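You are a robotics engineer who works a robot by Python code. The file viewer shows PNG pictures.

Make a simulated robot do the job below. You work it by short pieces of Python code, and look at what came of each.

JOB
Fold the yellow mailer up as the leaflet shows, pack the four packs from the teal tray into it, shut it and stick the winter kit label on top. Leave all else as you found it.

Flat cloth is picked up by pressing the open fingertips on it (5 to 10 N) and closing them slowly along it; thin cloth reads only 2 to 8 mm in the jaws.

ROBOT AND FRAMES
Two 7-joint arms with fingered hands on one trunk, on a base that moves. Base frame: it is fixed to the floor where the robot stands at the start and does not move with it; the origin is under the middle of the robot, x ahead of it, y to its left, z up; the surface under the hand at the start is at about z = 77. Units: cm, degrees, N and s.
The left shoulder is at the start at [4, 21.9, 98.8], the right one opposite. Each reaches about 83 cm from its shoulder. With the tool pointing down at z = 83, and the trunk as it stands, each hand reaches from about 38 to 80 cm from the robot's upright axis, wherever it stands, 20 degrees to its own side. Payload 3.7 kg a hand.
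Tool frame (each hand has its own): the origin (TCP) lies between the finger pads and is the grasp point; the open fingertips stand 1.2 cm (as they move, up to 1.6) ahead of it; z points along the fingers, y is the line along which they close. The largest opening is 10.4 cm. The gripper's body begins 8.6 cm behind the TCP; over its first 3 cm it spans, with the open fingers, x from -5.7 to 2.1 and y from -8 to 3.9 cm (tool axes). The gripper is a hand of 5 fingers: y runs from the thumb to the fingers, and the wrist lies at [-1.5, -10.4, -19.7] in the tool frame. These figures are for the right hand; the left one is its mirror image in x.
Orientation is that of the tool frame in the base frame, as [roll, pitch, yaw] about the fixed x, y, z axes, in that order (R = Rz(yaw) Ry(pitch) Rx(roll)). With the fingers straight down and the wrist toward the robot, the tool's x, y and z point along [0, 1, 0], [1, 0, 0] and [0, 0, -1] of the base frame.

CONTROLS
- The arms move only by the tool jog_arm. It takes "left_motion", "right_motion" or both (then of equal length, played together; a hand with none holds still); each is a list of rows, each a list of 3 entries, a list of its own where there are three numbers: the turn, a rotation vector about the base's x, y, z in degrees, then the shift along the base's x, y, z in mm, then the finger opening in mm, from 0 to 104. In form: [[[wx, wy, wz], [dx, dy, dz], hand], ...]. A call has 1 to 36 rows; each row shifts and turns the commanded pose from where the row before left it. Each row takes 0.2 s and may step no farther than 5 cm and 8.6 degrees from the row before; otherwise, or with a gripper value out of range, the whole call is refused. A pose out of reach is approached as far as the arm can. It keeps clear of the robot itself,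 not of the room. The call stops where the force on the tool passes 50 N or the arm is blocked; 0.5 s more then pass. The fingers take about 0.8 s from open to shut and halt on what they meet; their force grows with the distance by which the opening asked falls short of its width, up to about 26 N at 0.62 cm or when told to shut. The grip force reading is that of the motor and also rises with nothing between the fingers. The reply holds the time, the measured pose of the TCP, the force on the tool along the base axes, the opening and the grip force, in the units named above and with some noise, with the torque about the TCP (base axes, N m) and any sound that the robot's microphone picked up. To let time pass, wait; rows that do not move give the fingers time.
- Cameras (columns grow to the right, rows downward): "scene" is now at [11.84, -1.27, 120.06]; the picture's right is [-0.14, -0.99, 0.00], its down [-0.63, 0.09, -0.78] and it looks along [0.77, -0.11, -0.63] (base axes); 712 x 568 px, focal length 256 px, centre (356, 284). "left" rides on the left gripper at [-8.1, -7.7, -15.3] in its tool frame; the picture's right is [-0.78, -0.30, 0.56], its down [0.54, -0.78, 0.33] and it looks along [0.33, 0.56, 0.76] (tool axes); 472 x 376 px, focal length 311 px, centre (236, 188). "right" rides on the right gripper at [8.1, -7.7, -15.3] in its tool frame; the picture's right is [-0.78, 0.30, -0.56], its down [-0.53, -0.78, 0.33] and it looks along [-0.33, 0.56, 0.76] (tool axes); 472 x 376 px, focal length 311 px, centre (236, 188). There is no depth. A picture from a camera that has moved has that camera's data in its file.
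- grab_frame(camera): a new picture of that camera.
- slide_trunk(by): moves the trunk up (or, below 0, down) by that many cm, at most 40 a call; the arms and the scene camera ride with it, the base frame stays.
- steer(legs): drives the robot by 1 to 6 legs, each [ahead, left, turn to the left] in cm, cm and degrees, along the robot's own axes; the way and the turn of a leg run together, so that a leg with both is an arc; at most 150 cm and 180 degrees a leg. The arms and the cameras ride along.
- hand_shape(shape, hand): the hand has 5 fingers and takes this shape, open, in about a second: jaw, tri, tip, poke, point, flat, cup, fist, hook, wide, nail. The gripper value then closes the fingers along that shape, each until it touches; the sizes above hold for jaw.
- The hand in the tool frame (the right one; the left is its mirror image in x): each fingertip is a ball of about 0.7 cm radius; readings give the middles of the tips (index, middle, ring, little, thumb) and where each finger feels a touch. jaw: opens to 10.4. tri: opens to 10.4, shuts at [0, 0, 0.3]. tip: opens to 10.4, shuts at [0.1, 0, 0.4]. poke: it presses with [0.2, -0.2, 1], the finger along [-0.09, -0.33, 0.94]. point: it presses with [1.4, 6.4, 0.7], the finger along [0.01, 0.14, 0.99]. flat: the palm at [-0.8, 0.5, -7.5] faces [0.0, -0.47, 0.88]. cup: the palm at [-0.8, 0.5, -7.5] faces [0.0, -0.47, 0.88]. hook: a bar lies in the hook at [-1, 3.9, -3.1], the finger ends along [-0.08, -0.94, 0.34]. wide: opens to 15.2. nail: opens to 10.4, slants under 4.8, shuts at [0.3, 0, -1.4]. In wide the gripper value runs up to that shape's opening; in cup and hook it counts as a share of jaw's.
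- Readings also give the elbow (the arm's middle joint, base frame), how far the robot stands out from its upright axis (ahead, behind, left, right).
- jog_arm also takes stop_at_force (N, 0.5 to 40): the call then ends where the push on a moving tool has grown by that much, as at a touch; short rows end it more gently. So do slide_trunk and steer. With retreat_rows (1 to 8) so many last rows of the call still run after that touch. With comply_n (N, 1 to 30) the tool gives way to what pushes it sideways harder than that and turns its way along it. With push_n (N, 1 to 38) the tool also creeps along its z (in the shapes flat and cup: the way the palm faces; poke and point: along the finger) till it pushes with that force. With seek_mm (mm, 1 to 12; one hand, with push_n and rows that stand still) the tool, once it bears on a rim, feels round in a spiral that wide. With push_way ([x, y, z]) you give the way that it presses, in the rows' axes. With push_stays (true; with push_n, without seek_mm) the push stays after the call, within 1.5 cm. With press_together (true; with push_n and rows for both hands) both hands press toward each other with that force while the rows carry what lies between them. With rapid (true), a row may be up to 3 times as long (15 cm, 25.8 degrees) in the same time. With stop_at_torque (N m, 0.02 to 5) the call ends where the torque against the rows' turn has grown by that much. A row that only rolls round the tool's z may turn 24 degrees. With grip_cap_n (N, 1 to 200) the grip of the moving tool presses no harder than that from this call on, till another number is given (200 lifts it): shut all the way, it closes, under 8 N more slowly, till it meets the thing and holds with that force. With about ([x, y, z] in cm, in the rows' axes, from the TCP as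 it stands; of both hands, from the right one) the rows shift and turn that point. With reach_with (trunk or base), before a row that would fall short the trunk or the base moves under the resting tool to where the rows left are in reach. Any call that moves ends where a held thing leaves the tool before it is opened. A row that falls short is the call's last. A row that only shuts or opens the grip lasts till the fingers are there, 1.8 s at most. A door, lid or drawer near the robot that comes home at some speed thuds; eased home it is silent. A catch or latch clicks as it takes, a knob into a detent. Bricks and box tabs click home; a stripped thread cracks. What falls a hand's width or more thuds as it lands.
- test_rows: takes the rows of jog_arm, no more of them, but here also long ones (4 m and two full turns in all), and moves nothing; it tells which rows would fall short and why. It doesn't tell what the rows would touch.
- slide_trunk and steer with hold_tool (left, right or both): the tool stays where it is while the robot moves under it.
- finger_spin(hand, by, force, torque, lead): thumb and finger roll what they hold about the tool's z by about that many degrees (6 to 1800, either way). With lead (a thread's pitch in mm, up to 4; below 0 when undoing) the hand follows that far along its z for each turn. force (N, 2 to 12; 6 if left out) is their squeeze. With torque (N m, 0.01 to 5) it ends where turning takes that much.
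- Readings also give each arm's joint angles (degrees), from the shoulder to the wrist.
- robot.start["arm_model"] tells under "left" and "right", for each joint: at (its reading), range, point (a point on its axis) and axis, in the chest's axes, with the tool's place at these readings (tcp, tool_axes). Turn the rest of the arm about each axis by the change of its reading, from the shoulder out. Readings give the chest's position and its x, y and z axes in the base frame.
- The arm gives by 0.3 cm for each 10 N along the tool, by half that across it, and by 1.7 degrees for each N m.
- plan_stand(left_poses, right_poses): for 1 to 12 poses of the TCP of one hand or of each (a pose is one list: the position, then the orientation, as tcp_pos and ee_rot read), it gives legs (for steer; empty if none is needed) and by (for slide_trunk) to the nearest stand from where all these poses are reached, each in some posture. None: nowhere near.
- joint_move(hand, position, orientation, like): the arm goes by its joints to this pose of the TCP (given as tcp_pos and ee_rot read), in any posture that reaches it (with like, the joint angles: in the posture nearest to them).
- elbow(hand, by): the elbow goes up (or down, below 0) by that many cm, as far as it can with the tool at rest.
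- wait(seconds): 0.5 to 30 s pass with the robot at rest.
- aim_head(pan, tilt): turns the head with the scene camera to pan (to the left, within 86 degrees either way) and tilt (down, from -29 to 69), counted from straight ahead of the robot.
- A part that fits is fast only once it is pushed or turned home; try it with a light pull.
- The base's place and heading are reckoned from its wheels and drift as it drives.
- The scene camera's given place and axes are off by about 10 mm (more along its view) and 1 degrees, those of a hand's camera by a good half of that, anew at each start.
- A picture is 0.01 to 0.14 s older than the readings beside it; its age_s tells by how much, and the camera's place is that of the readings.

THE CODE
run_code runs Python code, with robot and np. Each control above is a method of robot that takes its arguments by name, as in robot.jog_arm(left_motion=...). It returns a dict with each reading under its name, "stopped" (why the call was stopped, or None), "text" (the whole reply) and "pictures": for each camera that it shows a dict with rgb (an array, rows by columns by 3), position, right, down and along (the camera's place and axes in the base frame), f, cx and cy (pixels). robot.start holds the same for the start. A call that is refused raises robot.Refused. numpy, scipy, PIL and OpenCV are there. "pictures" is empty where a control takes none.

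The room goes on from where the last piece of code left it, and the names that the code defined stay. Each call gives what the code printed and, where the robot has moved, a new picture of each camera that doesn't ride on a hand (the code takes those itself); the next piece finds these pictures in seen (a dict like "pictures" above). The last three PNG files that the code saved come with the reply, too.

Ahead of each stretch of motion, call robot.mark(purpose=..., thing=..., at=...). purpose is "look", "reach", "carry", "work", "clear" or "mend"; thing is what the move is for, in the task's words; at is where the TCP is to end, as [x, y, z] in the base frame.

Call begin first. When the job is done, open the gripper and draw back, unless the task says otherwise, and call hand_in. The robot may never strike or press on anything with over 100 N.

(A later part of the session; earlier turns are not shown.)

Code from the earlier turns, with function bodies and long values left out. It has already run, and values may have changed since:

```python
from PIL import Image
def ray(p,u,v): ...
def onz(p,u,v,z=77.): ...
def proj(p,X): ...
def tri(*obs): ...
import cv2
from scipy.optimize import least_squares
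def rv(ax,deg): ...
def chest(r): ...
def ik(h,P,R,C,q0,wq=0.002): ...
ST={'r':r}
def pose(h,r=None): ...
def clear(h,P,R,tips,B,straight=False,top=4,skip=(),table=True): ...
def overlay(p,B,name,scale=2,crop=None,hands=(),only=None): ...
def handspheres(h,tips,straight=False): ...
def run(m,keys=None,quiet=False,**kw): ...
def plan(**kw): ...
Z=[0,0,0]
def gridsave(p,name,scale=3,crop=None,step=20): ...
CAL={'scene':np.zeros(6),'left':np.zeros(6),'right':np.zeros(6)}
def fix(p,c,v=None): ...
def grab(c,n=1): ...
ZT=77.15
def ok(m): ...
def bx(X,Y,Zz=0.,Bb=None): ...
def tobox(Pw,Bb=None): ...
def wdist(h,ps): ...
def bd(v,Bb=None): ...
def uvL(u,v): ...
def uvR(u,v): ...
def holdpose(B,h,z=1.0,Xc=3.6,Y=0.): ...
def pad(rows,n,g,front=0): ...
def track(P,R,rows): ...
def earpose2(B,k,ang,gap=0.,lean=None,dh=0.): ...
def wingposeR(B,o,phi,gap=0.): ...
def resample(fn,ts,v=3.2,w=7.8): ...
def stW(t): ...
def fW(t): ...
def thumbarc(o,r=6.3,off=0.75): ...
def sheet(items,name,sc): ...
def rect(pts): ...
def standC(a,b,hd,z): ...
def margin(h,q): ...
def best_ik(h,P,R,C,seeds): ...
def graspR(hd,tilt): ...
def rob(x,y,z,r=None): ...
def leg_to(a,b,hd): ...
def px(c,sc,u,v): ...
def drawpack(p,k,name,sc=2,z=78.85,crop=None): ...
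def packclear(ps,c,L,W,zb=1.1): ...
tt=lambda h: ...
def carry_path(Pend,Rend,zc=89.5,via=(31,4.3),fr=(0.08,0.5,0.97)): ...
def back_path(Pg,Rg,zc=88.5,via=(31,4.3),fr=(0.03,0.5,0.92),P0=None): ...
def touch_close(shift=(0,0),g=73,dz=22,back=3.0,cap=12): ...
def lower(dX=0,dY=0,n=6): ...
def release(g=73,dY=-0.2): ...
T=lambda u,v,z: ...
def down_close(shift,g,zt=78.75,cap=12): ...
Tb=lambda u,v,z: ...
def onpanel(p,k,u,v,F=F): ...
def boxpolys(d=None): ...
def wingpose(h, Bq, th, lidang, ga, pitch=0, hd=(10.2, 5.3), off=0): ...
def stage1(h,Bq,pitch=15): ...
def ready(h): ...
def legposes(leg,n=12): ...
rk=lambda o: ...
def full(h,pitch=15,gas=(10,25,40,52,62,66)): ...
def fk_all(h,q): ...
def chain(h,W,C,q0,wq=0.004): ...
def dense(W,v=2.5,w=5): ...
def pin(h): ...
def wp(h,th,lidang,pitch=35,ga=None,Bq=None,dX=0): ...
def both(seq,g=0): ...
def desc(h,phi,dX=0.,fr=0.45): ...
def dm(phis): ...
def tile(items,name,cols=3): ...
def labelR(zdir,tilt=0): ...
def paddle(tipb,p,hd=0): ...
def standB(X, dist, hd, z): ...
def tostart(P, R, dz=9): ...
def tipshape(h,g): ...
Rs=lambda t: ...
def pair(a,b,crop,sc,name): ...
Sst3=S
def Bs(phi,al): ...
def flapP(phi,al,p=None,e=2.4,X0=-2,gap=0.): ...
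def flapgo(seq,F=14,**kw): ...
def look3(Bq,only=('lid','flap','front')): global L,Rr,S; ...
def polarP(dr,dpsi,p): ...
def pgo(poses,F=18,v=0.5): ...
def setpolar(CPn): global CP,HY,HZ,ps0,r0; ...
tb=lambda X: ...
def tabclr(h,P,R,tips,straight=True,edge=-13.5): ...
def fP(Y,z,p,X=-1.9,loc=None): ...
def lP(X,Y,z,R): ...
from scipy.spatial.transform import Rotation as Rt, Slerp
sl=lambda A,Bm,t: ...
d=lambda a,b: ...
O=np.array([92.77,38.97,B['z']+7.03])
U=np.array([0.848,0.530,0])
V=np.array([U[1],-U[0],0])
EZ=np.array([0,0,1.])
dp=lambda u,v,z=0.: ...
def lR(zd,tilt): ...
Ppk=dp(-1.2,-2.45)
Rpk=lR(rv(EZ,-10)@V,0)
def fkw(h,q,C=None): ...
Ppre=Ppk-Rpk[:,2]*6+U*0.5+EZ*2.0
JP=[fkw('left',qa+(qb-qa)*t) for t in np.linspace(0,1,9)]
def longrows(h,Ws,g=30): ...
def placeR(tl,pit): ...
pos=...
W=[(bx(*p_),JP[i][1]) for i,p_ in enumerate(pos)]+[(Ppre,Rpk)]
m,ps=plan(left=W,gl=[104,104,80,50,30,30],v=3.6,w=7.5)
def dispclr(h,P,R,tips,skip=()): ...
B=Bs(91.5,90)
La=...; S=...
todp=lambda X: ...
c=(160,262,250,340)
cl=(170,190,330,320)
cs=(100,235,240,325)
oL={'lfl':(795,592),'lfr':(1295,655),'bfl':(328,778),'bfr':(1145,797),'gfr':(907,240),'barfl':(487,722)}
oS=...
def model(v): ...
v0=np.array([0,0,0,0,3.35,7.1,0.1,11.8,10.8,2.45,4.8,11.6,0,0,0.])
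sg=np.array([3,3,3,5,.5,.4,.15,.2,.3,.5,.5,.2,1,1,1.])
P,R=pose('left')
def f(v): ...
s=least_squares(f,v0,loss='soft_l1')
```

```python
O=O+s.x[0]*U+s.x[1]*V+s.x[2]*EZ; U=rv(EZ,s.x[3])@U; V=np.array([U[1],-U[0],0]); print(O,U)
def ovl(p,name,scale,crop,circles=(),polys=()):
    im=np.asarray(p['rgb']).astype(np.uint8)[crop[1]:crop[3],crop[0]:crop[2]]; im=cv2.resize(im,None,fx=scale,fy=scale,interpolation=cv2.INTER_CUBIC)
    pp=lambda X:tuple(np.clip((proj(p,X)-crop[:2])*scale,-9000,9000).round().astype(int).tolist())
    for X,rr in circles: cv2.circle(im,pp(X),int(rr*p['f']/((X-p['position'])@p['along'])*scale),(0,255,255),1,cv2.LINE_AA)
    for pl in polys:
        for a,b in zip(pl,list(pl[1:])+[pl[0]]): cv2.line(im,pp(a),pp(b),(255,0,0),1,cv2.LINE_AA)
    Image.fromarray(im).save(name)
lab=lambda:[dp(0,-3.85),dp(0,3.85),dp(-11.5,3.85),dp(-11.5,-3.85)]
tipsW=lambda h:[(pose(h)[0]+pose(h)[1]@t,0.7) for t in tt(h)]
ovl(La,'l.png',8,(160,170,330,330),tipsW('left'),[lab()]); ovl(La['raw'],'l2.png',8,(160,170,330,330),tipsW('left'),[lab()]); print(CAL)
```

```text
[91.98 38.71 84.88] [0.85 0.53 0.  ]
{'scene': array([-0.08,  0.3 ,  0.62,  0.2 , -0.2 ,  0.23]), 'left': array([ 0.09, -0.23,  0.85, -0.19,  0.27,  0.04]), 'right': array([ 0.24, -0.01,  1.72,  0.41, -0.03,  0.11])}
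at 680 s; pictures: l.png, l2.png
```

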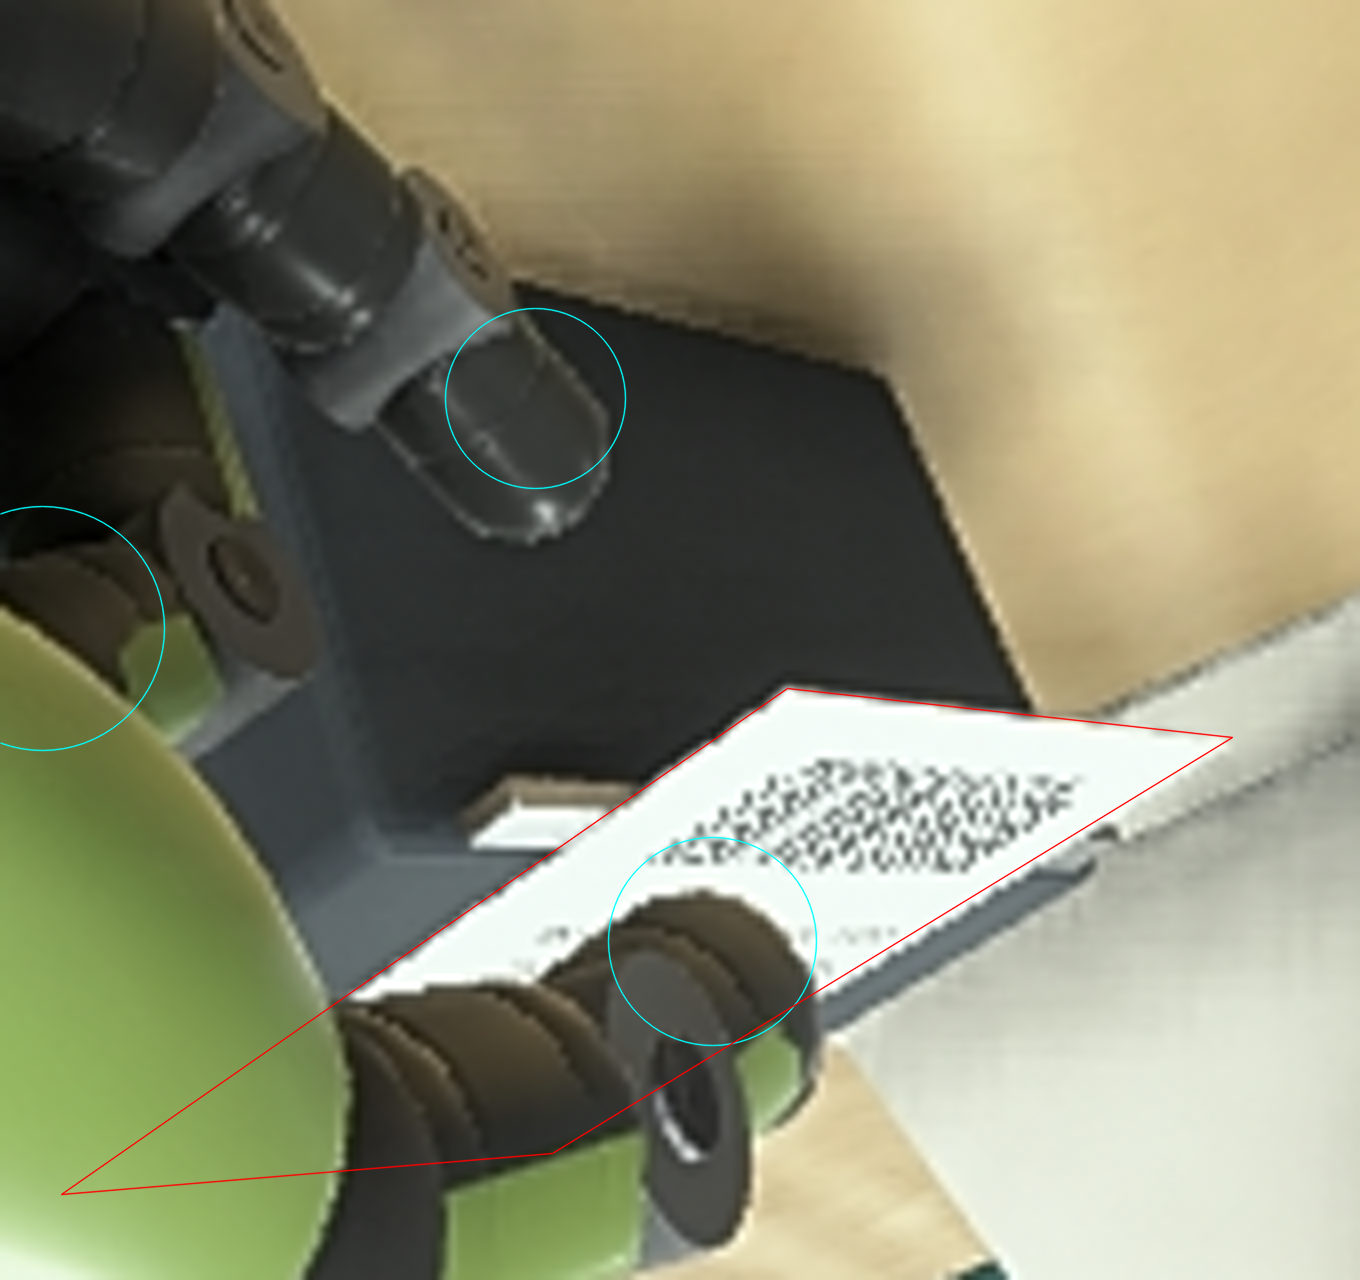

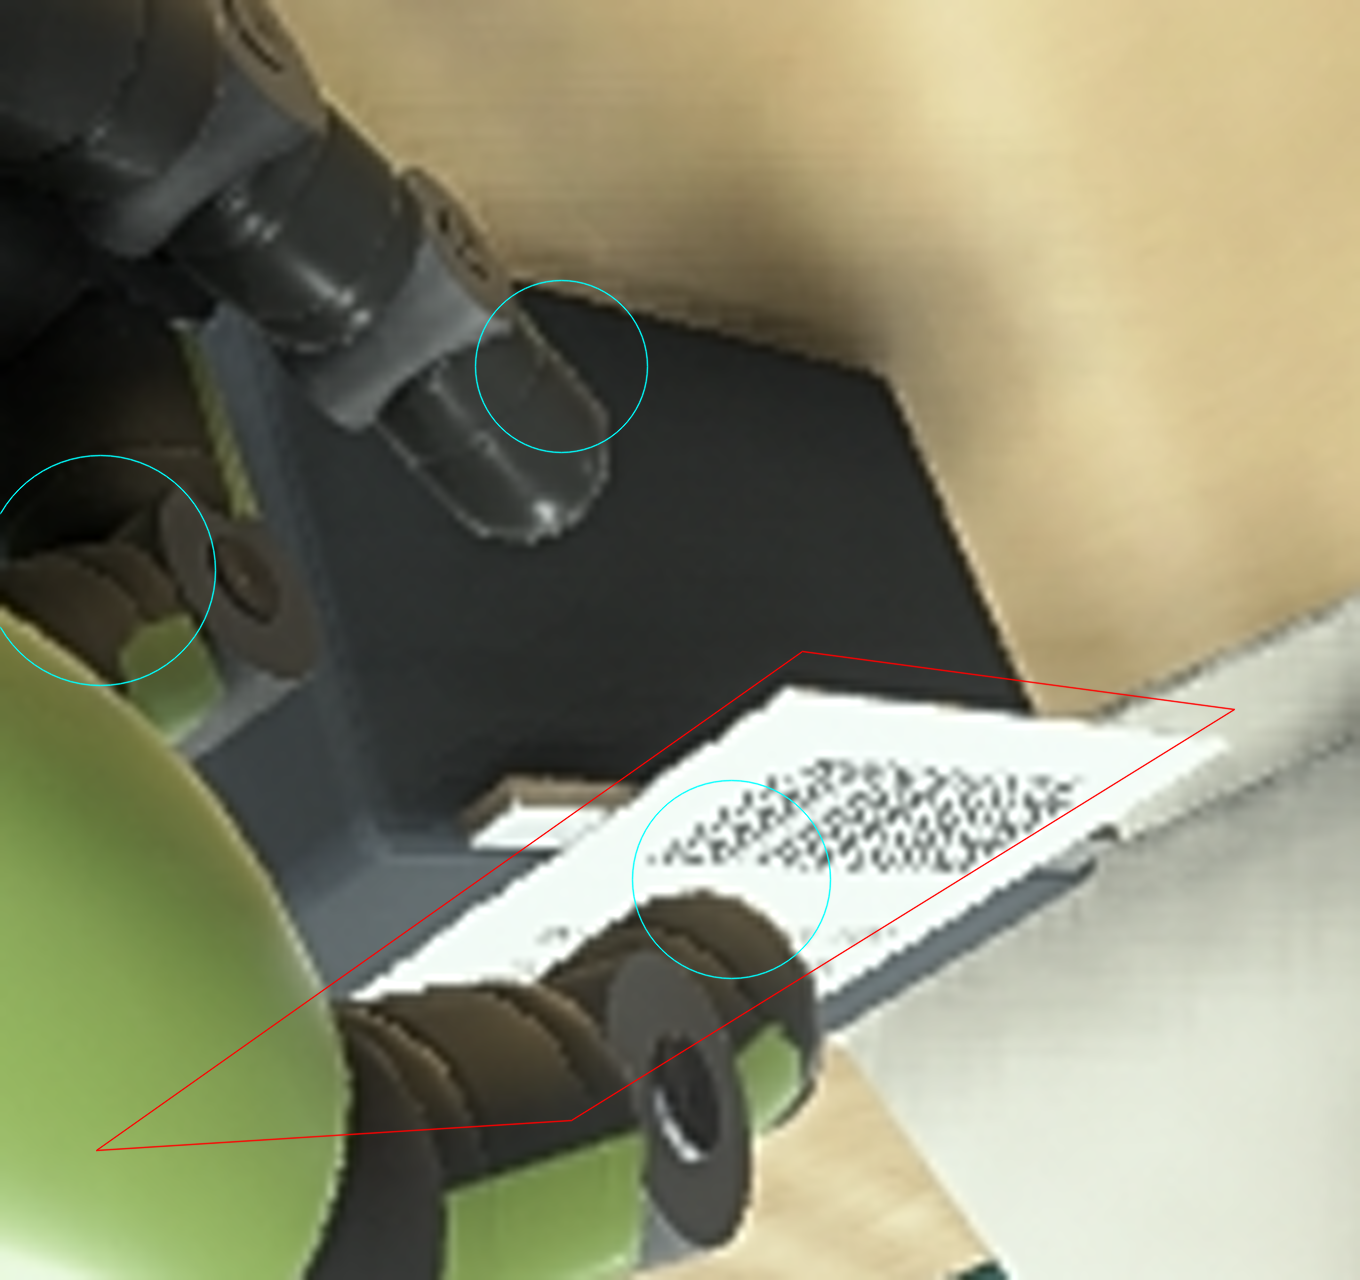

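```python
CAL_old=dict(CAL); CAL['left']=CAL['left']+np.array([0.08,-0.38,0,0,0,0]); La=dict(fix(La['raw'],'left'),raw=La['raw'])
s=least_squares(f,v0,loss='soft_l1'); print(s.x.round(2),np.abs(s.fun).max().round(1))
O=O+s.x[0]*U+s.x[1]*V+s.x[2]*EZ; U=rv(EZ,s.x[3])@U; V=np.array([U[1],-U[0],0]); print(O,U); OFFS=s.x[12:].copy()
S2_=dict(S,position=S['position']-OFFS)
X,res=tri((La,160+262/8,170+600/8),(S2_,*px(cs,10,150,525))); print('mid DIP tool',(R.T@(X-P)).round(2),res)
for nm,uv,x in (('midDIP',(150,525),1.0),('ringDIP',(130,570),2.4),('litDIP',(105,625),3.6),('midPIP',(255,605),1.0),('ringPIP',(262,645),2.6),('litPIP',(205,675),4.0)):
    o,d_=ray(S2_,*px(cs,10,*uv)); ot=R.T@(o-P); dt=R.T@d_; print(nm,(ot+dt*(x-ot[0])/dt[0]).round(1))
for gy in (-10,-14,-18):
    Rk=lR(rv(EZ,gy)@V,0); Pk=dp(-1.05,-2.9)-Rk@np.array([0,0,0.33])
    out=[]
    for x,z in ((0.95,-2.5),(2.5,-3.3),(3.7,-4.2)):
        q=todp(Pk+Rk@np.array([x,0,z])); 
        db=np.hypot(max(q[0]+2.4,0,-3.4-q[0]),max(-5.07-q[1],0))-0.8; dk=np.hypot(max(q[0]+3.4,0),max(-5.9-q[1],0))-0.8; out.append((round(db,1),round(dk,1)))
    print(gy,out,wdist('left',[(Pk,Rk)]),ik('left',Pk,Rk,chest(ST['r']),np.array(ST['r']['left_joint angles']),0.004)[0].round())
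```

```text
[ 0.26  0.   -0.28  0.03  3.41  7.33  0.12 11.82 10.77  2.39  5.08 11.42  0.55  0.18 -0.48] 1.3
[92.2  38.85 84.6 ] [0.84 0.54 0.  ]
mid DIP tool [ 0.31  0.31 -3.02] [0.04, 0.04]
midDIP [ 1.  -0.1 -3. ]
ringDIP [ 2.4 -0.3 -4. ]
litDIP [ 3.6 -0.1 -5.1]
midPIP [ 1.   3.2 -2.8]
ringPIP [ 2.6  3.2 -3.3]
litPIP [ 4.   2.1 -4.5]
-10 [(np.float64(0.4), np.float64(1.1)), (np.float64(1.0), np.float64(0.3)), (np.float64(2.2), np.float64(1.3))] [59.] [ 43.  58. -34.  39. 118. -63.  99.]
-14 [(np.float64(0.6), np.float64(1.3)), (np.float64(1.2), np.float64(0.6)), (np.float64(2.3), np.float64(1.5))] [60.] [ 50.  54. -36.  27. 117. -70.  91.]
-18 [(np.float64(0.8), np.float64(1.5)), (np.float64(1.3), np.float64(0.8)), (np.float64(2.5), np.float64(1.7))] [62.] [ 61.  48. -39.   8. 113. -78.  80.]
at 680 s; pictures: none, as the robot has not moved
```

```python
GY=-12; Rpk=lR(rv(EZ,GY)@V,0); CPL=np.array([0,0,0.33]); Ppk=dp(-1.1,-2.85)-Rpk@CPL
W=[(Ppk-Rpk[:,2]*2.6+U*0.3+EZ*0.15,Rpk),(Ppk,Rpk)]
m,ps=plan(left=W,gl=[30,28,22],v=0.7); m['left_motion']+=[[Z,Z,22]]
if ok(m):
    robot.mark(purpose='reach',thing='winter kit label',at=Ppk.round(1).tolist())
    r=run(m,stop_at_force=4); P,R=pose('left'); print(todp(P+R@CPL).round(2),r['left_touch'] if 'left_touch' in r else None)
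    S=grab('scene',3); Lb=grab('left',3); ovl(Lb,'l.png',6,(130,130,360,330),tipsW('left'),[lab()]); ovl(dict(S,position=S['position']-OFFS),'s.png',12,(120,235,230,320),tipsW('left'),[lab()])
```

```text
time: 683.3 | left_tcp_pos: [89.4, 40.75, 84.76] | left_ee_rot: [-89.6, -0.1, -159.0] | left_ft_force: [0.6, -0.2, -0.5] | left_moment: [-0.01, -0.01, 0.0] | left_gripper_width: 2.23 | left_finger_force: 0.1 | left_joint angles: [42.8, 57.4, -33.1, 38.7, 118.0, -64.2, 97.7] | left joints allow a turn about the tool's z of: [120.0, -10.0] | robot x, y, heading: [11.21, 28.43, -32.8] | chest position: [11.22, 28.45, 112.83] | stops so far: 1, the hardest at 53 N
[-1.41 -2.78  0.17] None
at 683 s; pictures: scene, l.png, s.png
```

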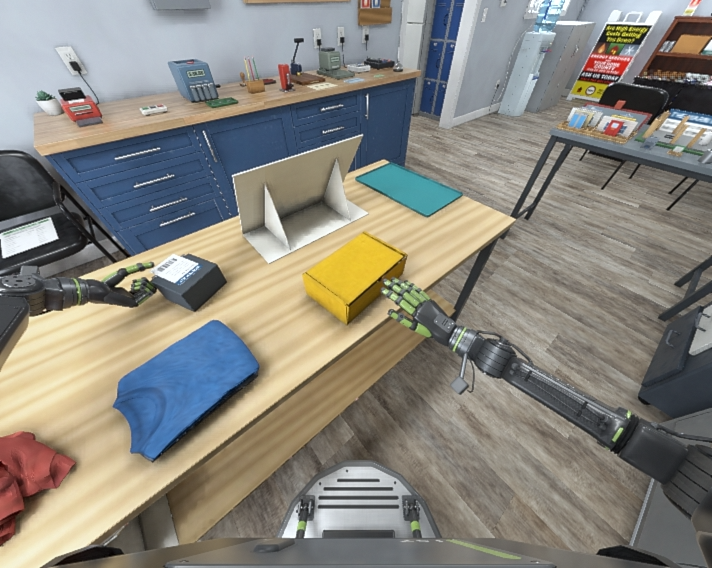

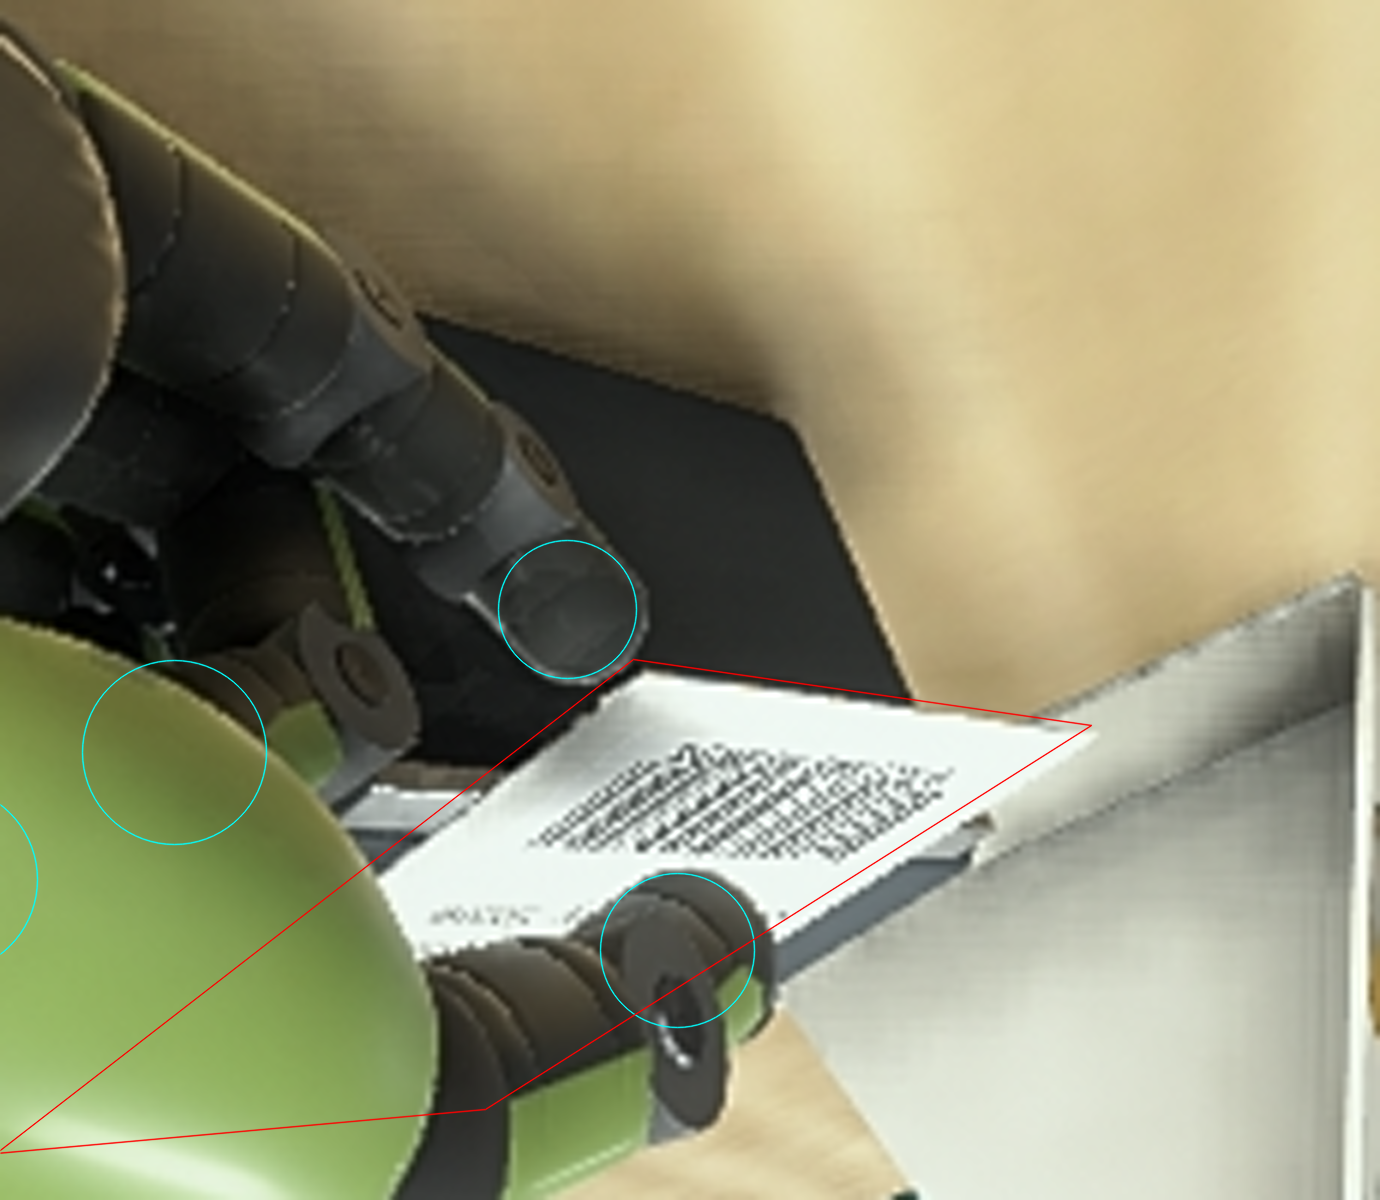

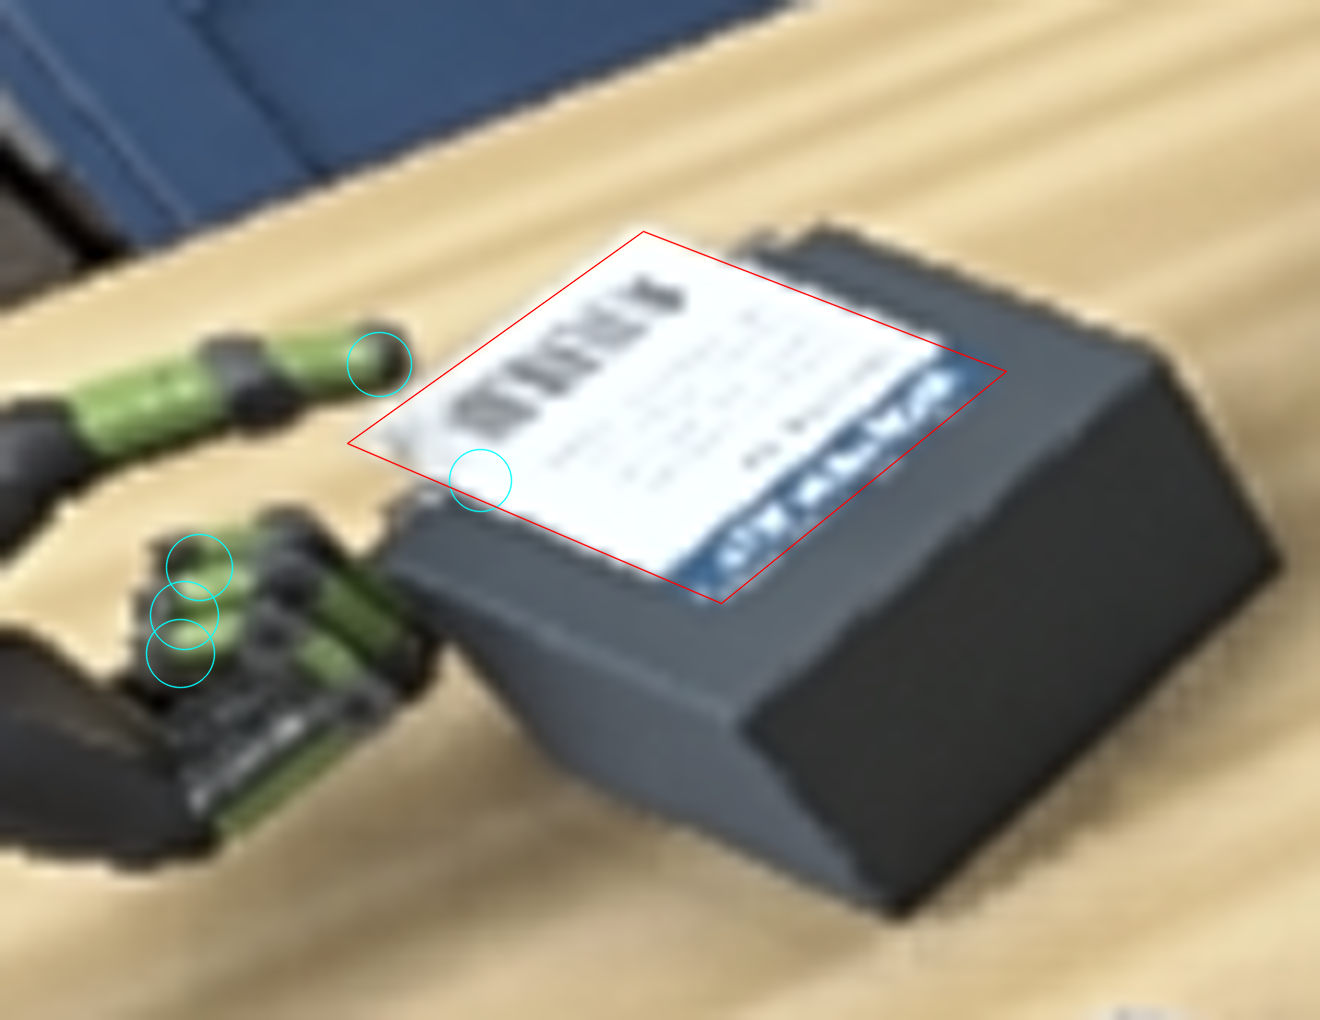

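```python
robot.mark(purpose='reach',thing='winter kit label',at=Ppk.round(1).tolist())
r=run({'left_motion':[[Z,Z,10],[Z,Z,0],[Z,Z,0],[Z,Z,0]]},grip_cap_n=12); print(r['left_fingertips'])
S=grab('scene',3); Lb=grab('left',3); ovl(Lb,'l.png',6,(130,130,360,330),tipsW('left'),[lab()]); ovl(dict(S,position=S['position']-OFFS),'s.png',12,(120,235,230,320),tipsW('left'),[lab()])
```

```text
time: 685.8 | left_tcp_pos: [89.41, 40.53, 84.74] | left_ee_rot: [-89.6, -0.1, -159.2] | left_ft_force: [-0.9, -2.6, 1.3] | left_mean force: [0.01, -0.4, 0.29] | left_moment: [0.04, 0.02, 0.03] | left_gripper_width: 0.53 | left_finger_force: 12.2 | left_touch: [[-0.2, 0.22, 0.22], -, -, -, [0.03, 0.24, 0.2]] | left_joint angles: [42.9, 57.4, -33.1, 38.6, 117.9, -64.2, 97.8] | left joints allow a turn about the tool's z of: [120.0, -10.0] | robot x, y, heading: [11.21, 28.42, -32.8] | chest position: [11.21, 28.41, 112.84] | stops so far: 1, the hardest at 53 N
[[-0.19, 0.75, 0.19], [0.88, -0.37, -5.52], [2.55, -0.67, -6.25], [3.62, -0.67, -6.77], [-0.03, -0.41, 0.18]]
at 686 s; pictures: scene, l.png, s.png
```

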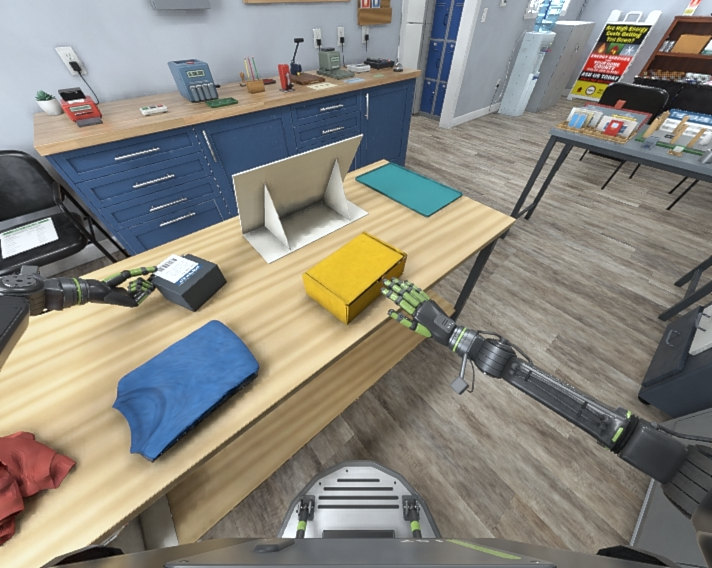

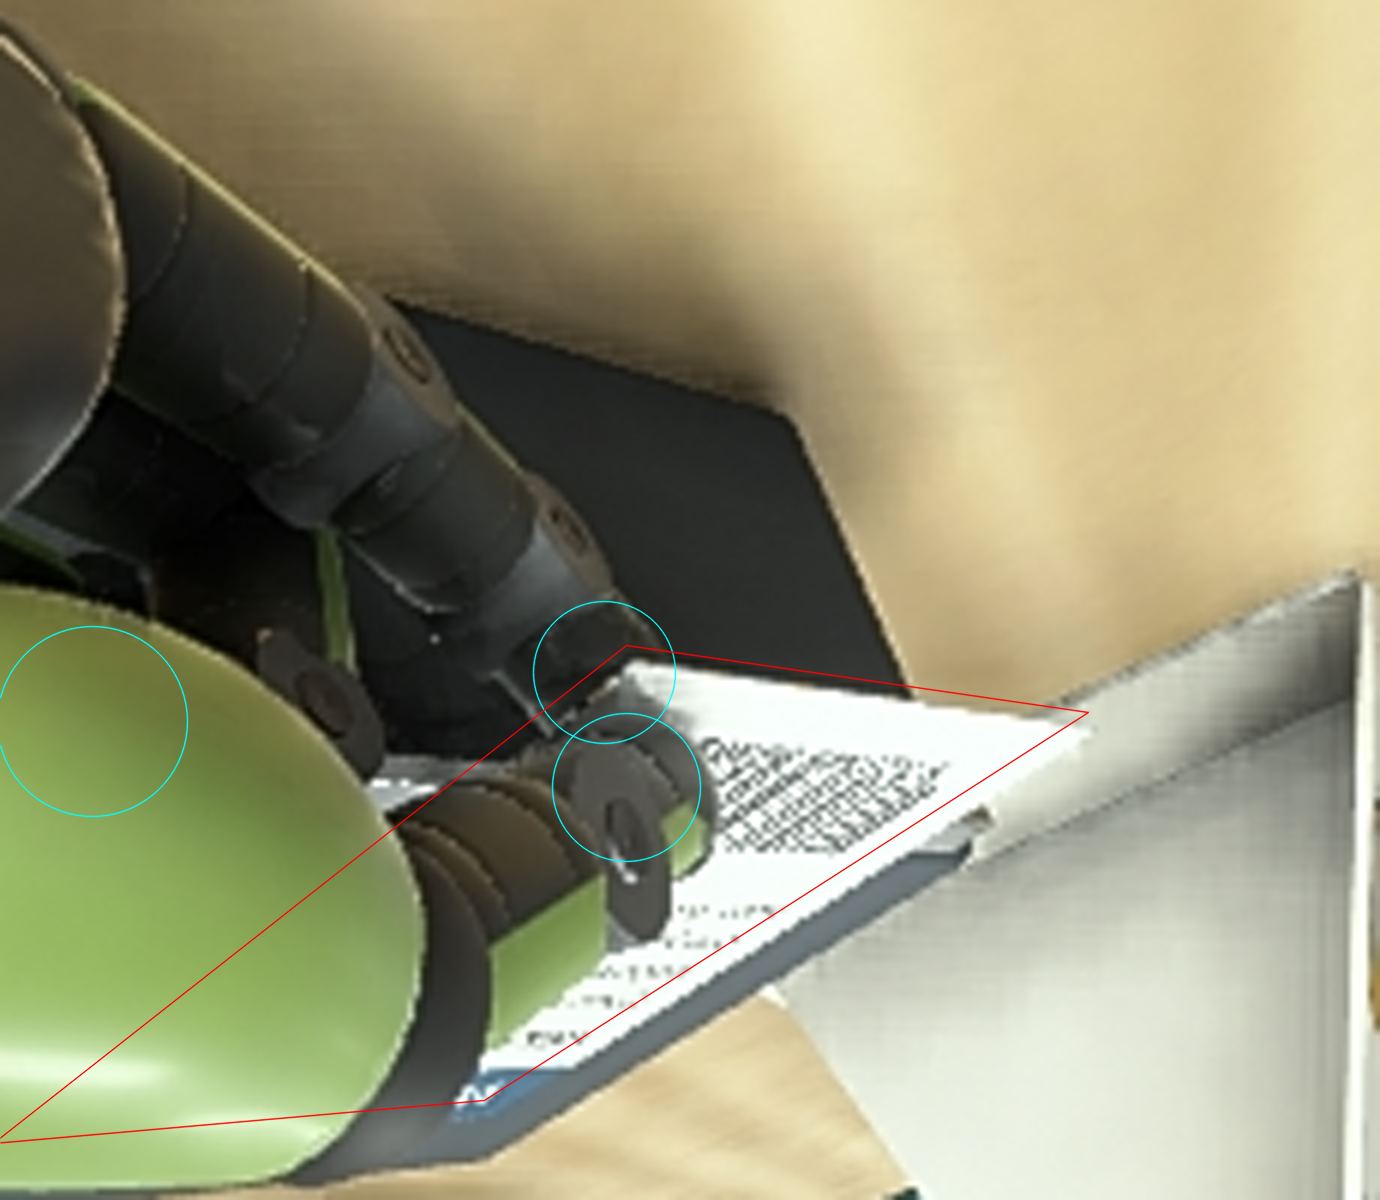

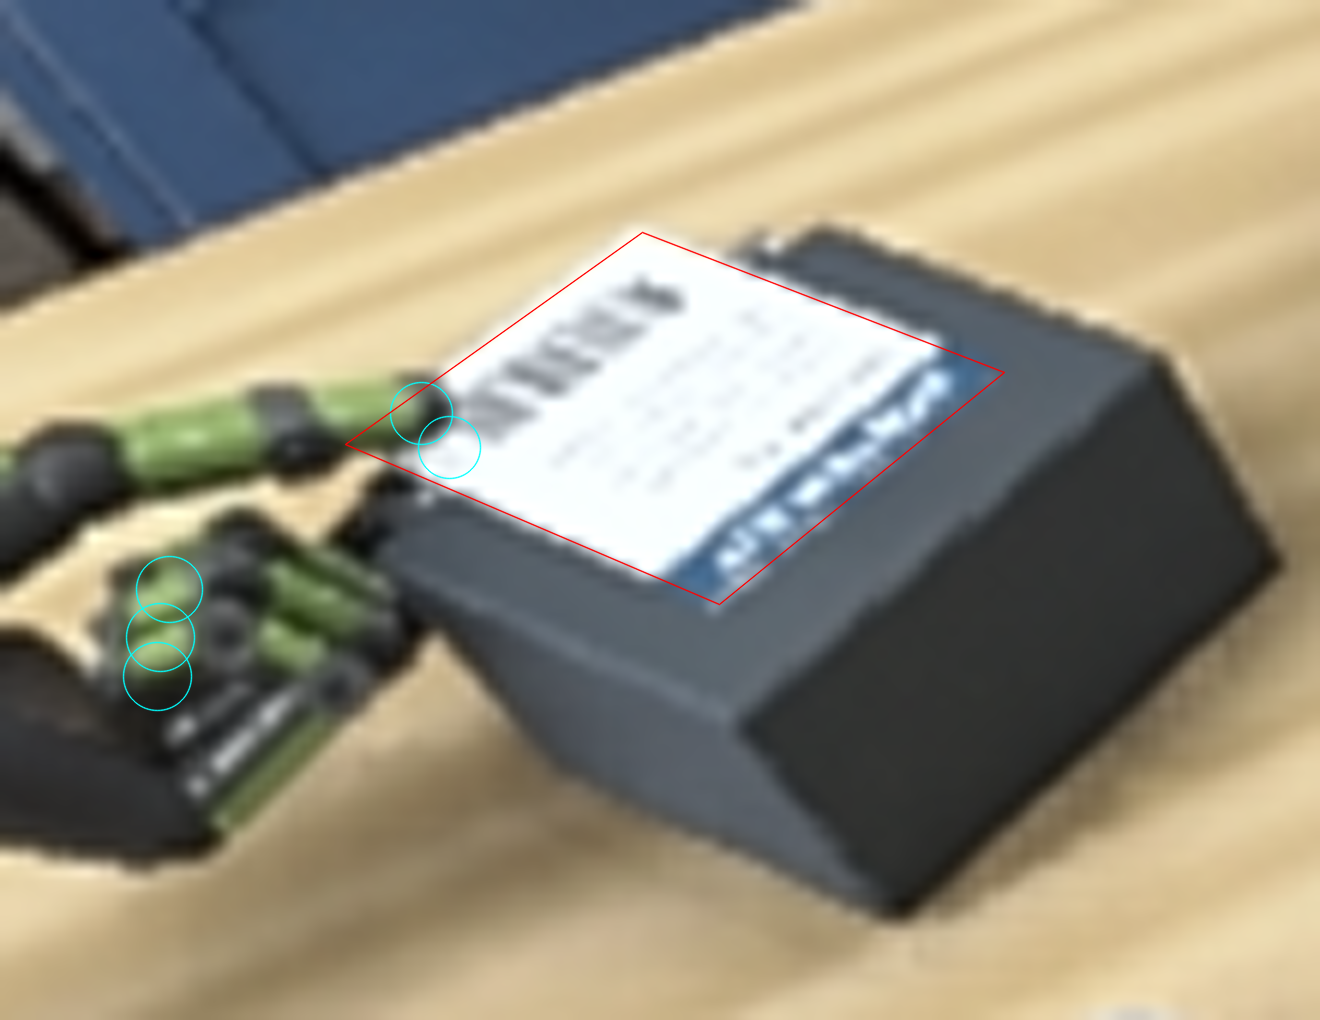

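```python
P,R=pose('left'); Pg,Rg=P.copy(),R.copy()
m,ps=plan(left=[(P+EZ*1.6+U*0.2,R)],gl=0,n=5); m['left_motion']+=[[Z,Z,0]]*2
def lk(crop=(120,225,230,320),sc=12):
    global S,Lb
    S=grab('scene',3); Lb=grab('left',3); ovl(Lb,'l.png',3,(0,0,472,376),[],[lab()]); ovl(dict(S,position=S['position']-OFFS),'s.png',sc,crop,[],[lab()])
if ok(m):
    robot.mark(purpose='work',thing='winter kit label',at=ps['left'][-1][0].round(1).tolist())
    r=run(m,stop_at_force=6); print(r['left_fingertips']); lk()
```

```text
time: 687.4 | left_tcp_pos: [89.61, 41.04, 86.41] | left_ee_rot: [-89.7, -0.1, -159.1] | left_ft_force: [0.2, 0.3, -0.7] | left_mean force: [0.16, -0.22, -0.07] | left_moment: [-0.01, 0.02, -0.03] | left_gripper_width: 0.53 | left_finger_force: 12.5 | left_touch: [[-0.13, 0.2, 0.24], -, -, -, [-0.12, 0.25, 0.19]] | left_joint angles: [43.8, 58.7, -33.0, 40.1, 117.3, -65.1, 99.7] | left joints allow a turn about the tool's z of: [120.0, -10.0] | robot x, y, heading: [11.21, 28.43, -32.8] | chest position: [11.22, 28.46, 112.83] | stops so far: 1, the hardest at 53 N
[[-0.1, 0.7, 0.19], [0.87, -0.17, -5.89], [2.43, -0.34, -6.56], [3.69, -0.61, -7.0], [0.04, -0.3, 0.08]]
at 687 s; pictures: scene, l.png, s.png
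```

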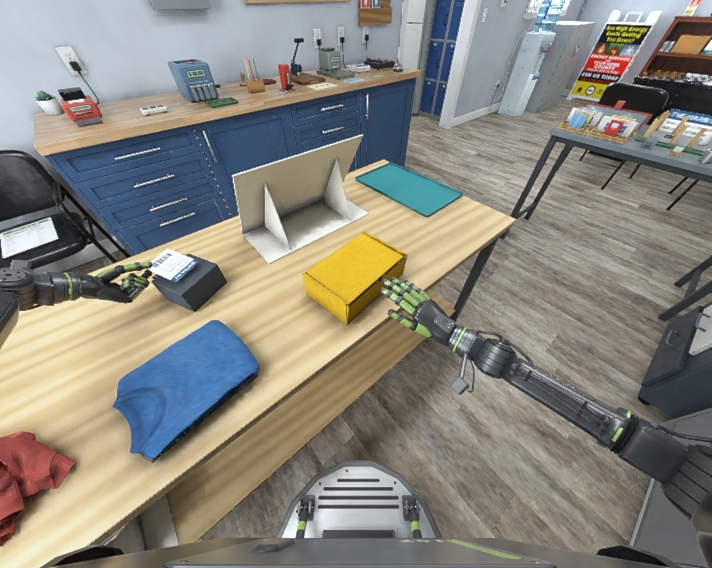

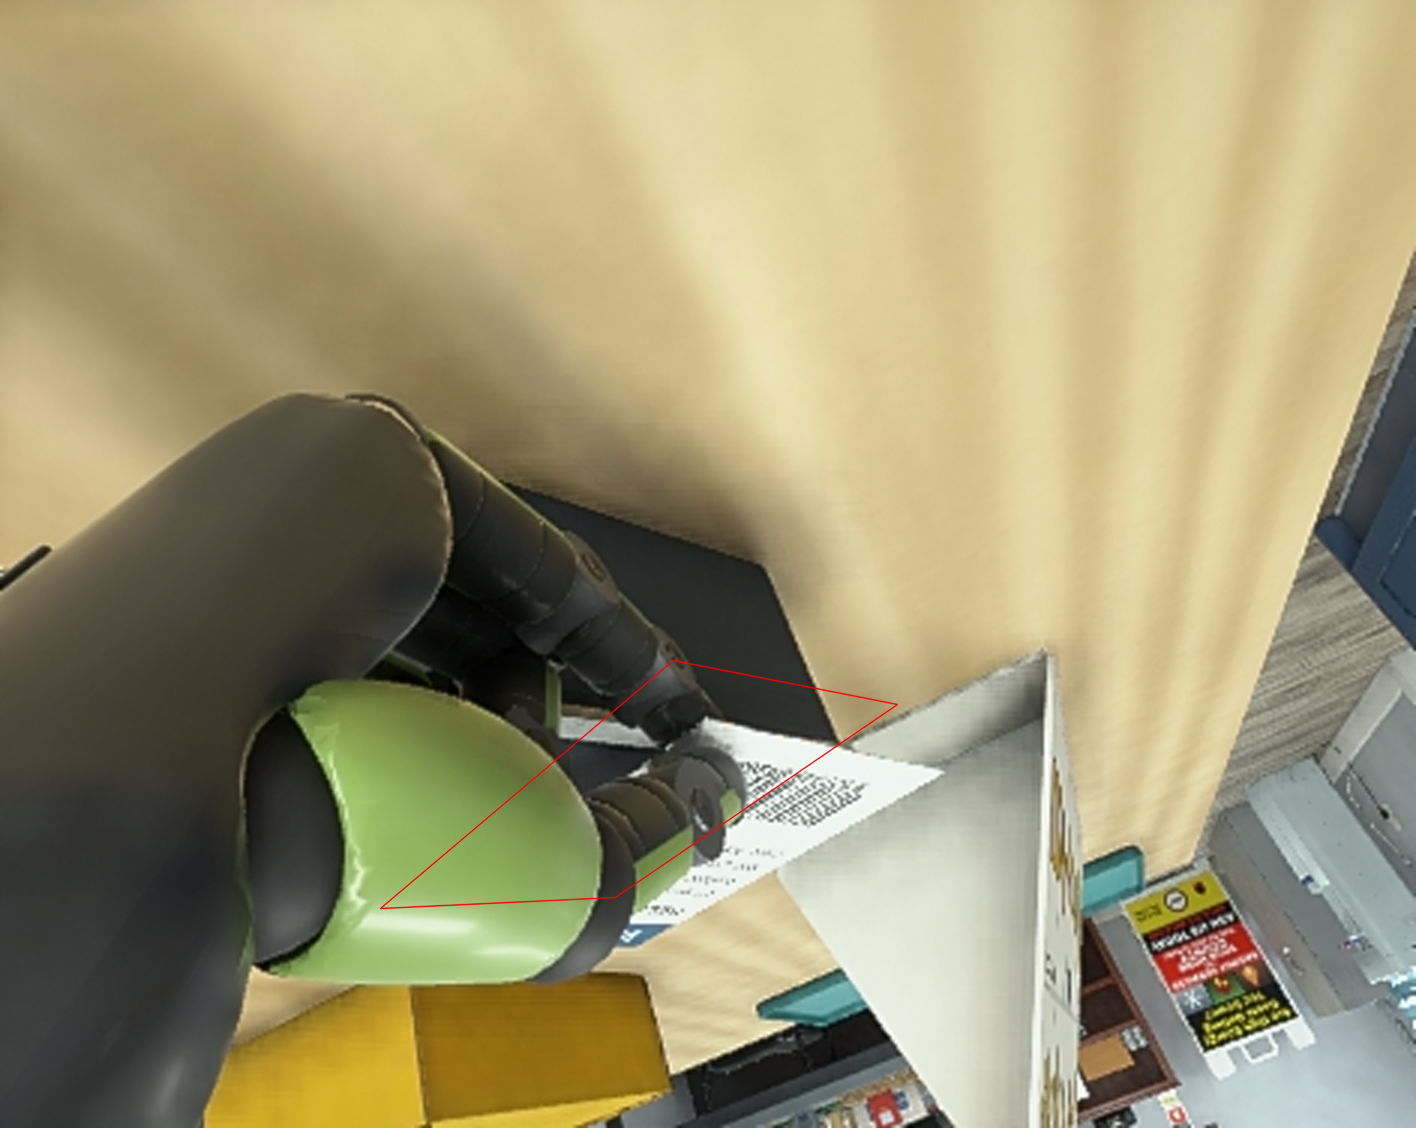

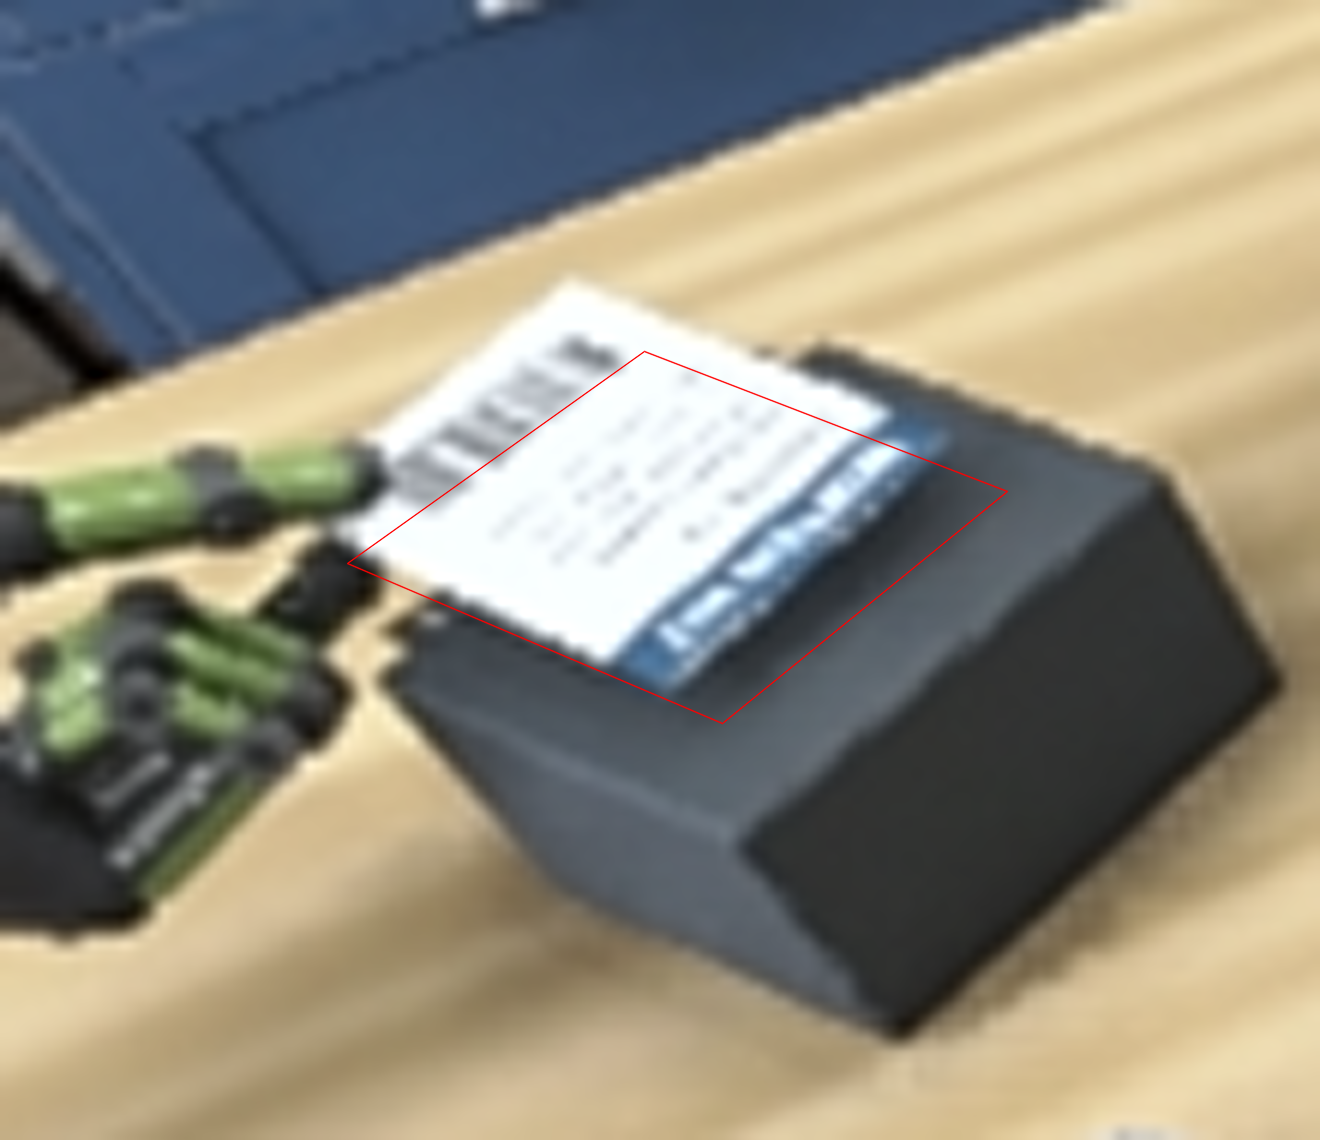

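```python
P,R=pose('left'); cs2=(120,225,230,320); LL=11.5; LWd=7.7
LC={'fl':(LL/2,-LWd/2),'fr':(LL/2,LWd/2),'nr':(-LL/2,LWd/2),'nl':(-LL/2,-LWd/2)}
Rl0=np.stack([U,V,np.cross(U,V)],1)   # label frame: u, v, down
T0=(Rg.T@(dp(-LL/2,0)-Pg),Rg.T@Rl0)
def labpts(P,R,T): return {k:P+R@(T[0]+T[1]@np.array([a,b,0])) for k,(a,b) in LC.items()}
def fitlab(T,obs,P,R,sp=0.4,sr=6):
    def mk(v): return (T[0]+v[:3],Rt.from_rotvec(np.radians(v[3:])).as_matrix()@T[1])
    def f(v):
        M=labpts(P,R,mk(v)); out=[]
        for p,ob,sg_ in obs:
            for k,uv in ob.items():
                if len(k)==2: out+=list((proj(p,M[k])-uv)/sg_)
                else:
                    a,b=proj(p,M[k[:2]]),proj(p,M[k[3:5]]); d_=(b-a)/np.linalg.norm(b-a); e=np.array(uv)-a; out.append((d_[0]*e[1]-d_[1]*e[0])/sg_)
        return np.array(out+list(v[:3]/sp)+list(v[3:]/sr))
    s=least_squares(f,np.zeros(6),loss='soft_l1'); print('d',s.x.round(2),'res',s.fun[:-6].round(1)); return mk(s.x)
So=dict(S,position=S['position']-OFFS)
TLB=fitlab(T0,[(So,{'fr':px(cs2,12,568,277),'nr':px(cs2,12,952,433),'nl':px(cs2,12,672,692),'fl-nl':px(cs2,12,400,572)},0.7),(Lb,{'fl':(707/3,717/3),'fr':(945/3,772/3),'fr-nr':(672/3,926/3)},0.8)],P,R)
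print(TLB[0].round(2),TLB[1].round(3)); print({k:(R.T@(v-P)).round(2) for k,v in labpts(P,R,TLB).items()})
gridsave(S,'s.png',11,(295,222,415,332)); overlay(S,B,'o.png',11,(295,222,415,332),only=('lid','outL','outR','front','base'))
```

```text
d [-0.07  0.05  0.1   3.93  0.04  3.19] res [ 0.3  0.5 -0.3  0.3 -0.2 -0.6  0.7 -0.2 -0.1  0.2  0.2 -0.2]
[3.55 0.23 3.82] [[-0.98 -0.2  -0.06]
 [-0.04 -0.07  1.  ]
 [-0.2   0.98  0.06]]
{'fl': array([-1.32,  0.25, -1.11]), 'fr': array([-2.84, -0.3 ,  6.42]), 'nr': array([8.41, 0.2 , 8.74]), 'nl': array([9.94, 0.75, 1.21])}
at 687 s; pictures: s.png, o.png
```

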